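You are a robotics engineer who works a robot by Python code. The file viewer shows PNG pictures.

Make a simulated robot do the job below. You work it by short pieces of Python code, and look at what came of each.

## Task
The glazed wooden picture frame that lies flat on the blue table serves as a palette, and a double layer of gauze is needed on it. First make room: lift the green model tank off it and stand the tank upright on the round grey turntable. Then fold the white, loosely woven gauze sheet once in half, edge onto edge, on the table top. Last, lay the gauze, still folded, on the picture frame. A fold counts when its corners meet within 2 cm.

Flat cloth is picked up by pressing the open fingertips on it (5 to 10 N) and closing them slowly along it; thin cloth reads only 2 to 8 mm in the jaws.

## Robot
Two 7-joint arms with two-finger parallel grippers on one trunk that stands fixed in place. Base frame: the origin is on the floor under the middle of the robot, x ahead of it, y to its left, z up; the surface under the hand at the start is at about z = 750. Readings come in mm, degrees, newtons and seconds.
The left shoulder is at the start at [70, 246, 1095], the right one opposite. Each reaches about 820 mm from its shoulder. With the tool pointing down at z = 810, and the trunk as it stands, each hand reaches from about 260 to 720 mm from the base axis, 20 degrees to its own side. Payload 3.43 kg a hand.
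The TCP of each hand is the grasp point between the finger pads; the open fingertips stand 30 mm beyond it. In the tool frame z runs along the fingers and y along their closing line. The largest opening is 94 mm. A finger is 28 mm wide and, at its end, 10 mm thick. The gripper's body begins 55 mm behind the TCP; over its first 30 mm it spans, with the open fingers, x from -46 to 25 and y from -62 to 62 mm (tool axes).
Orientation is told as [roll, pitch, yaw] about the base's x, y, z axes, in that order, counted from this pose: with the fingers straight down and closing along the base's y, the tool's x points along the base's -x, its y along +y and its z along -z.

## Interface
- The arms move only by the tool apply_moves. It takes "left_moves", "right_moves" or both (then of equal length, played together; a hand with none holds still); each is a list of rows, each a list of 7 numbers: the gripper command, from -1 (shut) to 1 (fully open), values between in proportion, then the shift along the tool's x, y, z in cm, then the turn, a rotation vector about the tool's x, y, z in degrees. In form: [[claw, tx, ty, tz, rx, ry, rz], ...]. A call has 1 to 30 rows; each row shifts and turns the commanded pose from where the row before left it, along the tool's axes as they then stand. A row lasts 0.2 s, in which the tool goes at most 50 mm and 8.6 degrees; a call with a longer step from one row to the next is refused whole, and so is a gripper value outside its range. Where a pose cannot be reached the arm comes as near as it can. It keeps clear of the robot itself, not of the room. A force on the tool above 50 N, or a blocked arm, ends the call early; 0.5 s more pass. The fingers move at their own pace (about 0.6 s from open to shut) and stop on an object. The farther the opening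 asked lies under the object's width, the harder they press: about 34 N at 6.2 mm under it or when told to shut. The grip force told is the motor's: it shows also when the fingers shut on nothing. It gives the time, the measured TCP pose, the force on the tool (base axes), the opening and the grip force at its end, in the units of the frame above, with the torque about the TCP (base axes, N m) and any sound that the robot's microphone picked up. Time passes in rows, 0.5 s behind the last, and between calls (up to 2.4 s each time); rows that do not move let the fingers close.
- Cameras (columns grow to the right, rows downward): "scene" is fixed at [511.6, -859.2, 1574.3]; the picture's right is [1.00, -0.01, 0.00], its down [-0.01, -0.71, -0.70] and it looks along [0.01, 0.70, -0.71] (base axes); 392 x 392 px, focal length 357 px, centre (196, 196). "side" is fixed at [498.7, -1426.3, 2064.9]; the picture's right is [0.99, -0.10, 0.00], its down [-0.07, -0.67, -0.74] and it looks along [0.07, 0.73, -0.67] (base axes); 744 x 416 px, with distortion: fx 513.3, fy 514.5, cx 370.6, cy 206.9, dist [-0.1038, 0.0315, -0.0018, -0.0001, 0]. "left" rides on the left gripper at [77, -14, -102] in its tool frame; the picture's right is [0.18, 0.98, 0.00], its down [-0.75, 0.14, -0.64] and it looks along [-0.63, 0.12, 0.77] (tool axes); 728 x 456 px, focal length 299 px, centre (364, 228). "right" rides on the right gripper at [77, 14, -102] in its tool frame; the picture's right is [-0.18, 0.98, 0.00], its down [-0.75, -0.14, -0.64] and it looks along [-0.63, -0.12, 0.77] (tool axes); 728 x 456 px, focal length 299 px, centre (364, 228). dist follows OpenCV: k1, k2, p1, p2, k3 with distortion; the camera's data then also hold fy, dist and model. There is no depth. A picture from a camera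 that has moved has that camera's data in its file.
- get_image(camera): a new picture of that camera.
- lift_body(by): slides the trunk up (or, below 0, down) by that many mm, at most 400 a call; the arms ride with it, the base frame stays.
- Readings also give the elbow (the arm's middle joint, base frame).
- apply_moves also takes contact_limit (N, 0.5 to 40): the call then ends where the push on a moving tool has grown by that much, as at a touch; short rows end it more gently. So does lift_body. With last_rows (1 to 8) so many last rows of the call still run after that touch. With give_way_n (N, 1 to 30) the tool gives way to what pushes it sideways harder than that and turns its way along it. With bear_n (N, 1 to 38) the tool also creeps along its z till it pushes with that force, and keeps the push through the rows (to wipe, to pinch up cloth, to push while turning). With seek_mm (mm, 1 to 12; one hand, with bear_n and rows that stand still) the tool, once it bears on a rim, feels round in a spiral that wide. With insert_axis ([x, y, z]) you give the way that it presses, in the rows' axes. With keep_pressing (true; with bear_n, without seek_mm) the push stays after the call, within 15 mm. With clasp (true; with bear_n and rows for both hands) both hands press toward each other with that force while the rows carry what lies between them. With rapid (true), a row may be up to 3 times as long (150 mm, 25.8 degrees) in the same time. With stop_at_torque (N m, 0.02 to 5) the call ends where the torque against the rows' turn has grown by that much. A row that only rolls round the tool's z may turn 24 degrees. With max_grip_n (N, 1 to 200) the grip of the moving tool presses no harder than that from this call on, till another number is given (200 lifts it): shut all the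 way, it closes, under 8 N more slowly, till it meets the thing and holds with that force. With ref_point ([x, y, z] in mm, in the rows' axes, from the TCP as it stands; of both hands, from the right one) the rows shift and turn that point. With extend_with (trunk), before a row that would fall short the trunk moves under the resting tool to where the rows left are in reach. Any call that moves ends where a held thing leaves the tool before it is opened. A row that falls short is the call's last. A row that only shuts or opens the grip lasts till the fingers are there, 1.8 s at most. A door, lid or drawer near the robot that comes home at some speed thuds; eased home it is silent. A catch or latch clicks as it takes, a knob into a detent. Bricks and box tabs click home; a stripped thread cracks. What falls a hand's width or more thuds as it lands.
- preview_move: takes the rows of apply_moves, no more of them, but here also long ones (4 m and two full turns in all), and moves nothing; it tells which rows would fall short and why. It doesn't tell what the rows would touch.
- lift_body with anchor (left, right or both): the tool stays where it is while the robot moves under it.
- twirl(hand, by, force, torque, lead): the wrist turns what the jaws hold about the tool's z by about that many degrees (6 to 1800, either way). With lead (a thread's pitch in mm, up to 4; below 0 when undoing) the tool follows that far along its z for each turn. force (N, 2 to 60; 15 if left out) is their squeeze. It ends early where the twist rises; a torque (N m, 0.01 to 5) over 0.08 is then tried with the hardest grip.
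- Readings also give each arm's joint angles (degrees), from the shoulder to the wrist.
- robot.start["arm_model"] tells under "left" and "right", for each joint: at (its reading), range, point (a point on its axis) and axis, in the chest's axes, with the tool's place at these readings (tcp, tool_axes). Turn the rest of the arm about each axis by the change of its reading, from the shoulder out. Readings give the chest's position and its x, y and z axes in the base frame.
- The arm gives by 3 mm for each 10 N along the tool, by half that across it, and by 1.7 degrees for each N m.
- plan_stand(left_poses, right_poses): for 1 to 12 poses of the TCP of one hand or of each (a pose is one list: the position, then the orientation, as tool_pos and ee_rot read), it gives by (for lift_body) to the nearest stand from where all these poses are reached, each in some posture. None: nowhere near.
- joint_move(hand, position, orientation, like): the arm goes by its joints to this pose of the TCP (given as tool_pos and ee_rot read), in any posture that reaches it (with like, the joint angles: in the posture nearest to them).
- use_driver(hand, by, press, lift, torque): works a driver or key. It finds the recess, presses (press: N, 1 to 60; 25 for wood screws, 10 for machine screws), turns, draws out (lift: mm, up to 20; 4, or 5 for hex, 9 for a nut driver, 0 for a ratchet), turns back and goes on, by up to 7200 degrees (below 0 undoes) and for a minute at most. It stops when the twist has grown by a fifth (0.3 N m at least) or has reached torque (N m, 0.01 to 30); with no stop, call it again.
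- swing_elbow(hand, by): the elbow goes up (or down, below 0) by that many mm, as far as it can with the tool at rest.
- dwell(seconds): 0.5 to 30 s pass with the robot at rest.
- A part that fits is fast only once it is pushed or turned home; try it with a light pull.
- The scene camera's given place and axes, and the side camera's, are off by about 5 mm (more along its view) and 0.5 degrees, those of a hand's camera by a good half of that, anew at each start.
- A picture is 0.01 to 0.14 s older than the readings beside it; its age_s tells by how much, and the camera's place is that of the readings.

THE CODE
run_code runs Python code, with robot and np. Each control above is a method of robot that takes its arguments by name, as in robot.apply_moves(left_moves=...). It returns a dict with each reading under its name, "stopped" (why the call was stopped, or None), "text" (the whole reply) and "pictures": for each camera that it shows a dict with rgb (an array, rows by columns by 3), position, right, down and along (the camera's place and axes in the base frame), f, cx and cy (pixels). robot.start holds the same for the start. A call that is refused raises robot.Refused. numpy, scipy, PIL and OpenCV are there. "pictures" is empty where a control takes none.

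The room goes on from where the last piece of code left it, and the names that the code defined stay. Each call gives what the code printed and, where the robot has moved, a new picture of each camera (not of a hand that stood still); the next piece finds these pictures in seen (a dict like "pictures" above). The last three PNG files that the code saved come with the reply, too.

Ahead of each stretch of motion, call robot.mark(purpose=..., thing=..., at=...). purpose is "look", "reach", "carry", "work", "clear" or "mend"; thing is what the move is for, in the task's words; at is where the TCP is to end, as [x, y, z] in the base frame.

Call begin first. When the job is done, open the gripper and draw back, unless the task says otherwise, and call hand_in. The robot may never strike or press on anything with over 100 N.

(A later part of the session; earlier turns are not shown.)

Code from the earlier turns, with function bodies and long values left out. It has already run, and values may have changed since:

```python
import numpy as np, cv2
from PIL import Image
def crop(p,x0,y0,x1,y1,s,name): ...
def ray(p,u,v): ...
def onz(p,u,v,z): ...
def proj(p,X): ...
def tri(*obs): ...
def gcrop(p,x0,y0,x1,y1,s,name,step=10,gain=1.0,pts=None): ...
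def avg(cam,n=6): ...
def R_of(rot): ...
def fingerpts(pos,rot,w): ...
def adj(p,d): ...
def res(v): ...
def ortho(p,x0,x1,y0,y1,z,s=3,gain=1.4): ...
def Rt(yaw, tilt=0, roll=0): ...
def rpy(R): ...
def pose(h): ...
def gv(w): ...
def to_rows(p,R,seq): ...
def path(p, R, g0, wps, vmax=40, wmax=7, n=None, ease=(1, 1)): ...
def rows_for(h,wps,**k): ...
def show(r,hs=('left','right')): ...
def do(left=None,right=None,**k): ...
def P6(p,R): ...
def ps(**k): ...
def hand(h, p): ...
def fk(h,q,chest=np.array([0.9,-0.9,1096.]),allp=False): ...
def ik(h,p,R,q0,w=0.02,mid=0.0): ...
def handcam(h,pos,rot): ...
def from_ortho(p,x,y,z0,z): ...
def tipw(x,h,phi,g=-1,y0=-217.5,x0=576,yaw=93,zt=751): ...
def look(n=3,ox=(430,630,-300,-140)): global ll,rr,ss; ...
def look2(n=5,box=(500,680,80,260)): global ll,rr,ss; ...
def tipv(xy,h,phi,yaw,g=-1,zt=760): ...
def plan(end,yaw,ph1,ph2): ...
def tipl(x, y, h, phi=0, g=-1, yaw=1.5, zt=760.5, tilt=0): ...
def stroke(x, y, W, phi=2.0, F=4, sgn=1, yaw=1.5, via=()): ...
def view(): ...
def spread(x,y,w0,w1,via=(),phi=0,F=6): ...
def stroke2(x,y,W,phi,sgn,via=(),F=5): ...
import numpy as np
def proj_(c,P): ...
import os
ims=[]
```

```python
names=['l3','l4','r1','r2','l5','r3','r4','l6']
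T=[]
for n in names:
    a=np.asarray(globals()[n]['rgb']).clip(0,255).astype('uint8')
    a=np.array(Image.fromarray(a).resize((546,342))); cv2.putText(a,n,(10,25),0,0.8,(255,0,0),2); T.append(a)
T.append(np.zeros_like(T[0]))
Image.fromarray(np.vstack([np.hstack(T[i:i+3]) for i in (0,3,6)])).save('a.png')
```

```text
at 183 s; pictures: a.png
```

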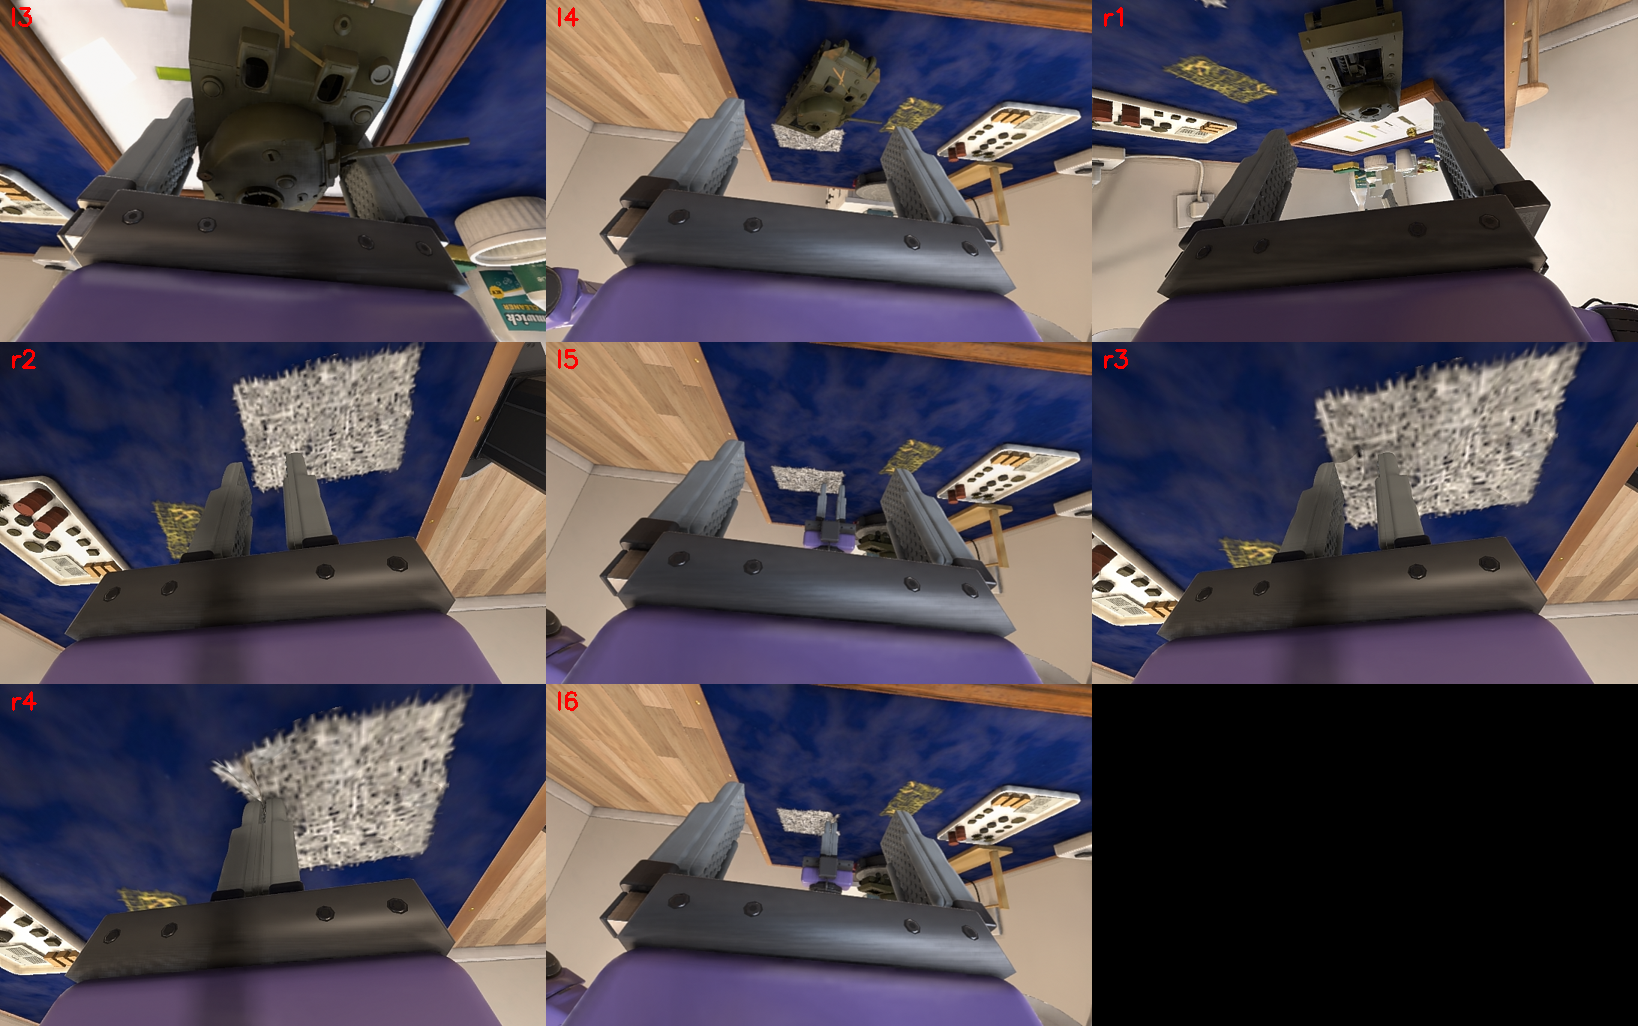

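```python
pl,Rl=pose('left'); pr,Rr=pose('right')
L=rows_for('left',[(np.array([570,180,905.]),Rl,1.0),(np.array([490,250,950.]),Rl,1.0)])
Rw=rows_for('right',[(np.array([470,-200,960.]),Rt(70,10),1.0)])
n=max(len(L),len(Rw))
def pad(a,n): return [list(x) for x in a]+[[a[-1][0],0,0,0,0,0,0]]*(n-len(a))
L=pad(L,n); Rw=pad(Rw,n)
print(n); t=robot.preview_move(left_moves=L,right_moves=Rw)['text']; print(t)
if 'every row is in reach' in t:
    robot.mark(purpose='clear',thing='gauze sheet',at=[490,250,950])
    r=do(left=L,right=Rw)
    look2(10); sdd=avg('side',10)
    gcrop(ss,170,100,370,340,5,'a.png',step=20)
    gcrop(sdd,320,130,500,330,6,'b.png',step=20)
    Image.fromarray(np.hstack([ortho(ll,500,700,70,320,763,4,gain=0.6),ortho(ss,500,700,70,320,763,4,gain=0.6)])).save('c.png')
```

```text
8
every row is in reach
stopped: None clock 185.0 chest [0.6, -0.2, 1093.7]
left [489.8 247.  951.8] [-0.3  0.4  9.8] [0.4 0.6 0.6] [-0.01  0.02 -0.03] 94.0 0.1 [154.4   5.5   3.  106.4   7.4 -56.9  30.4] [ 223.4  273.5 1342.1]
right [ 468.3 -198.2  958.4] [  0.  -10.2  69.8] [0.3 0.4 0.5] [-0.01 -0.01 -0.03] 92.7 0.2 [153.6  30.5  21.1 114.2 -21.8 -56.6 -23.2] [ 208.6 -384.1 1311. ]
at 185 s; pictures: scene, right, left, side, a.png, b.png, c.png
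```

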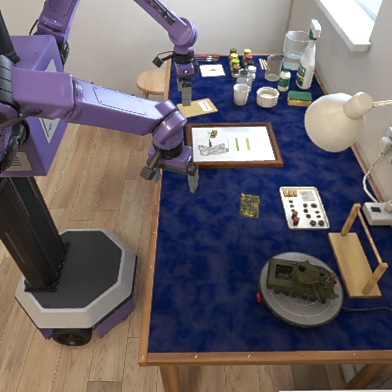

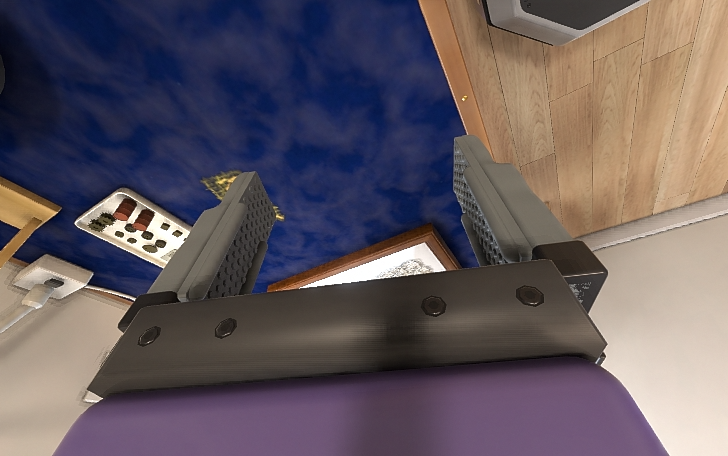

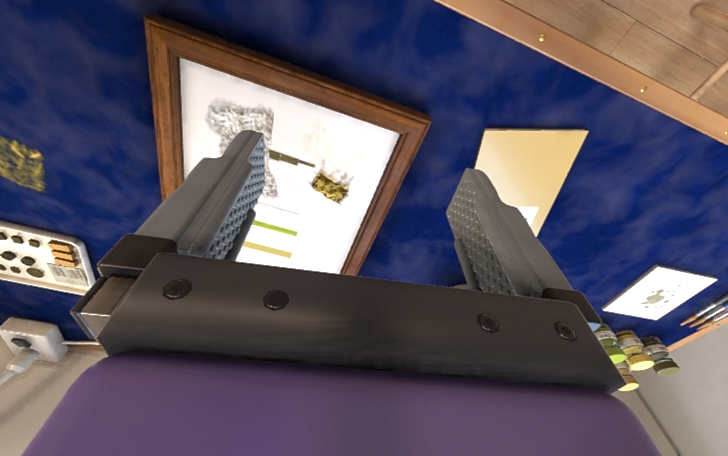

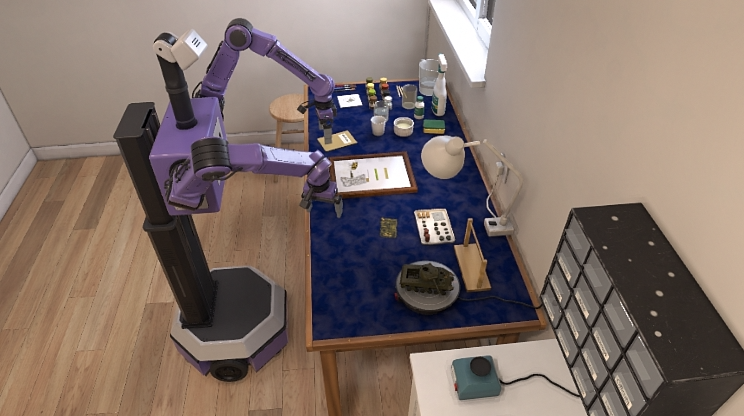

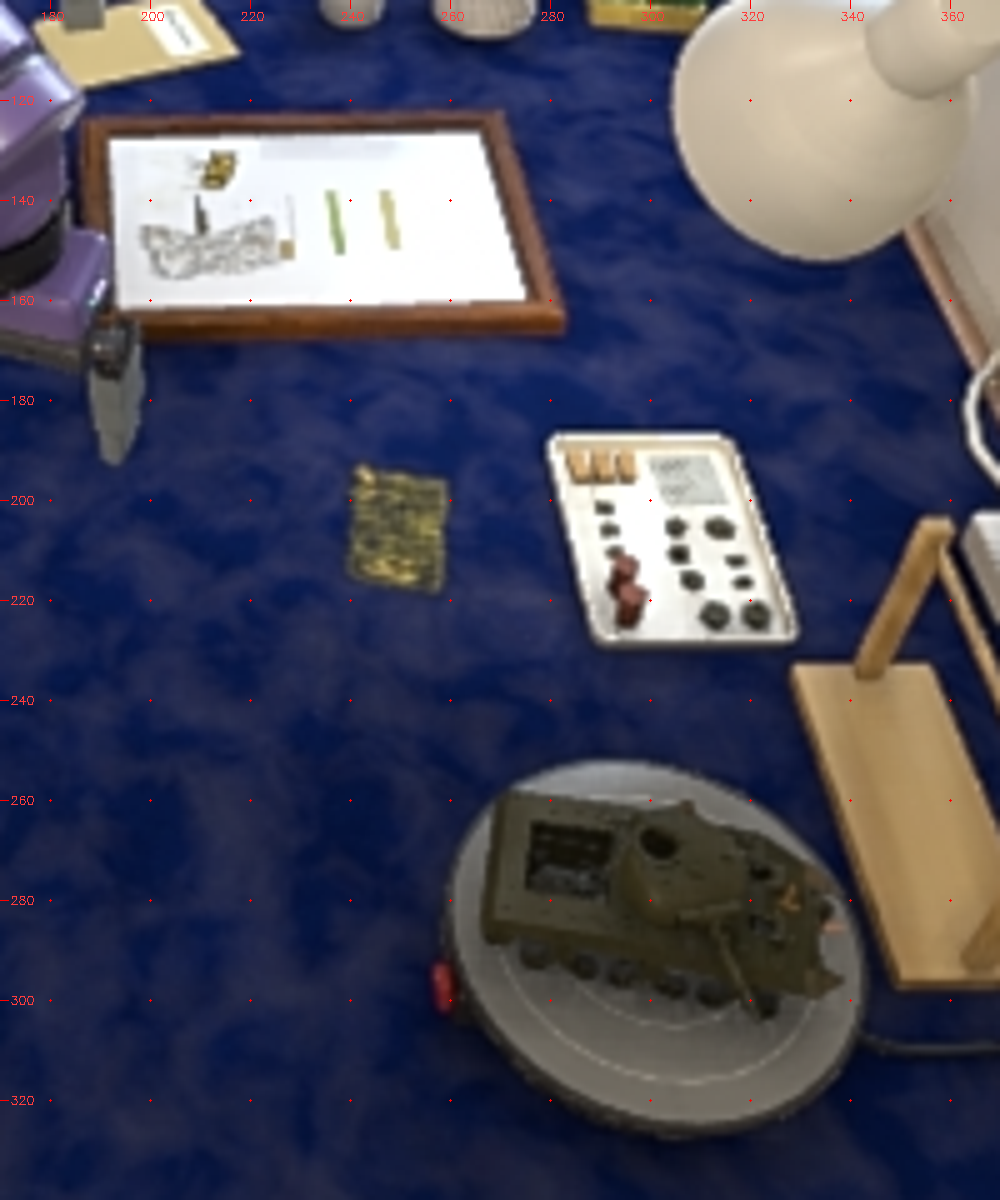

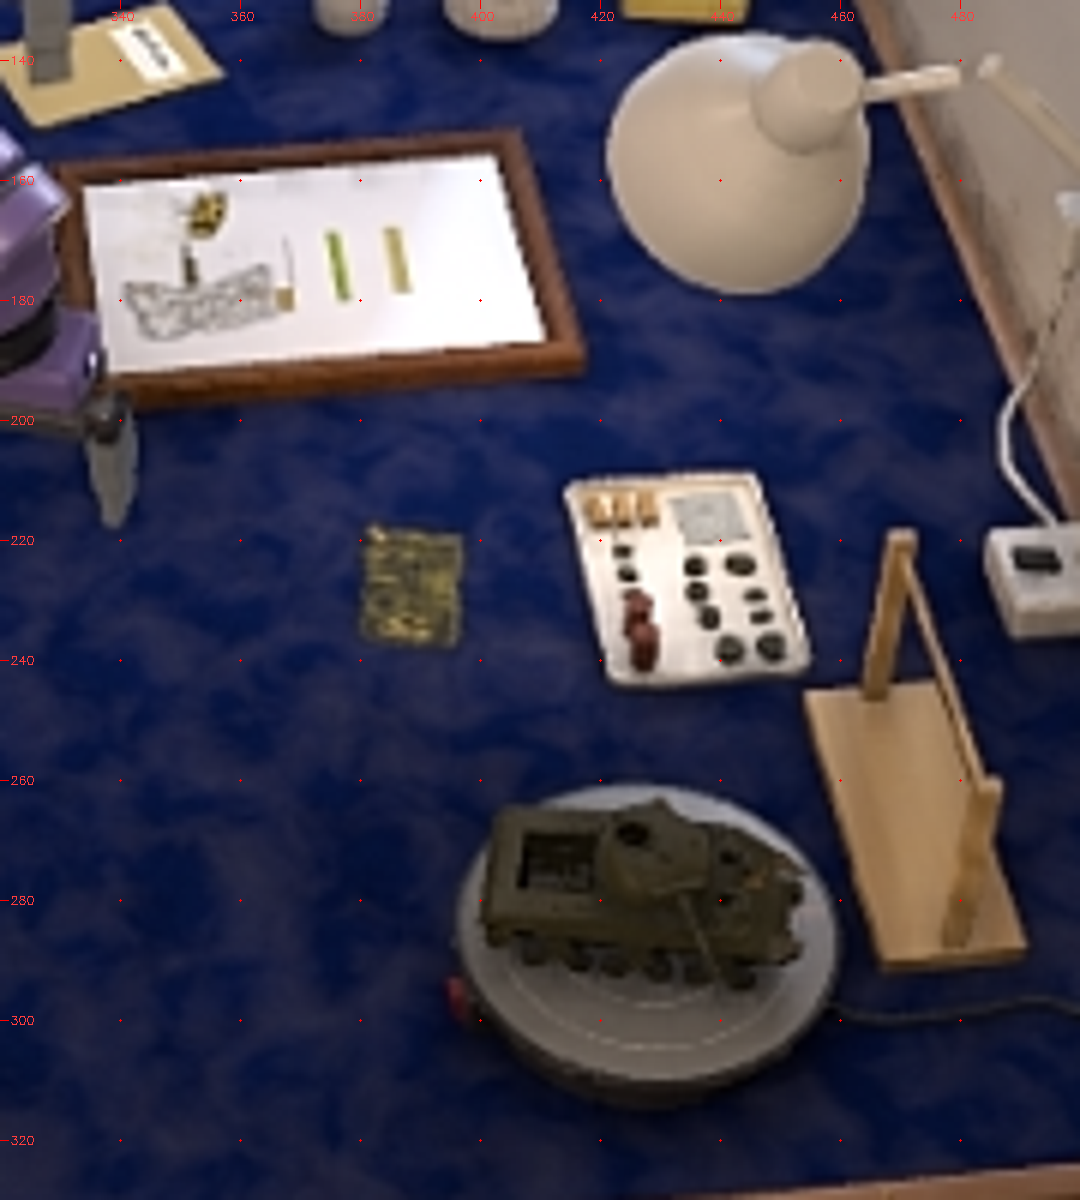

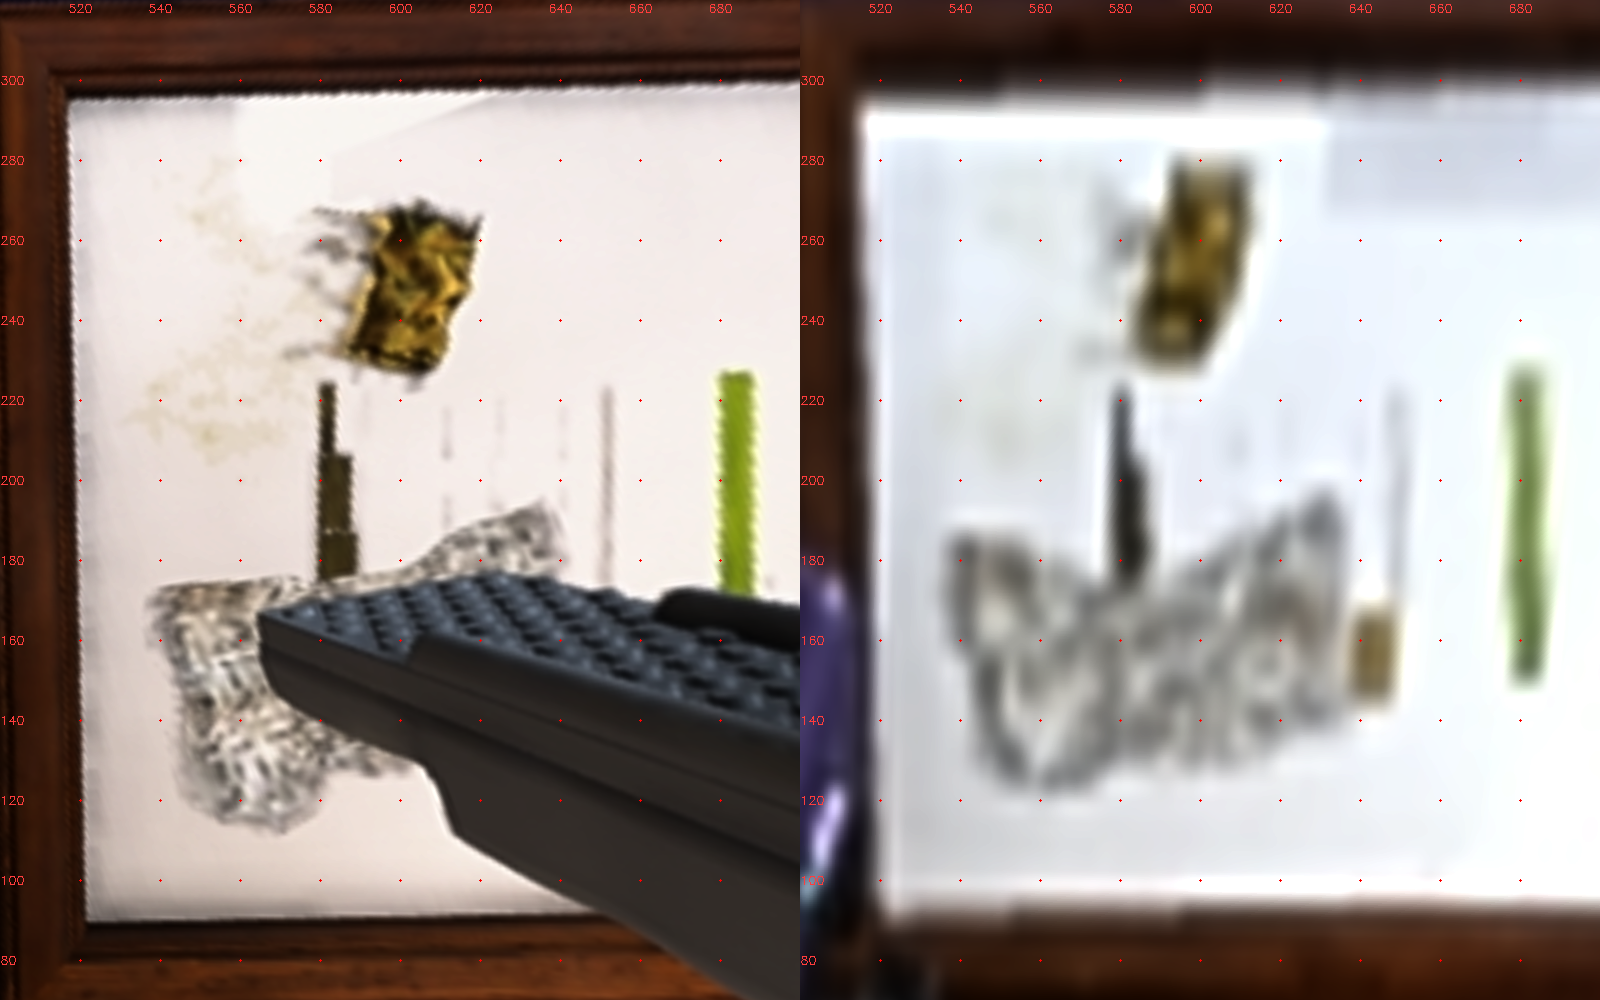

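Request:
hand_in()

```text
Handed in.
```

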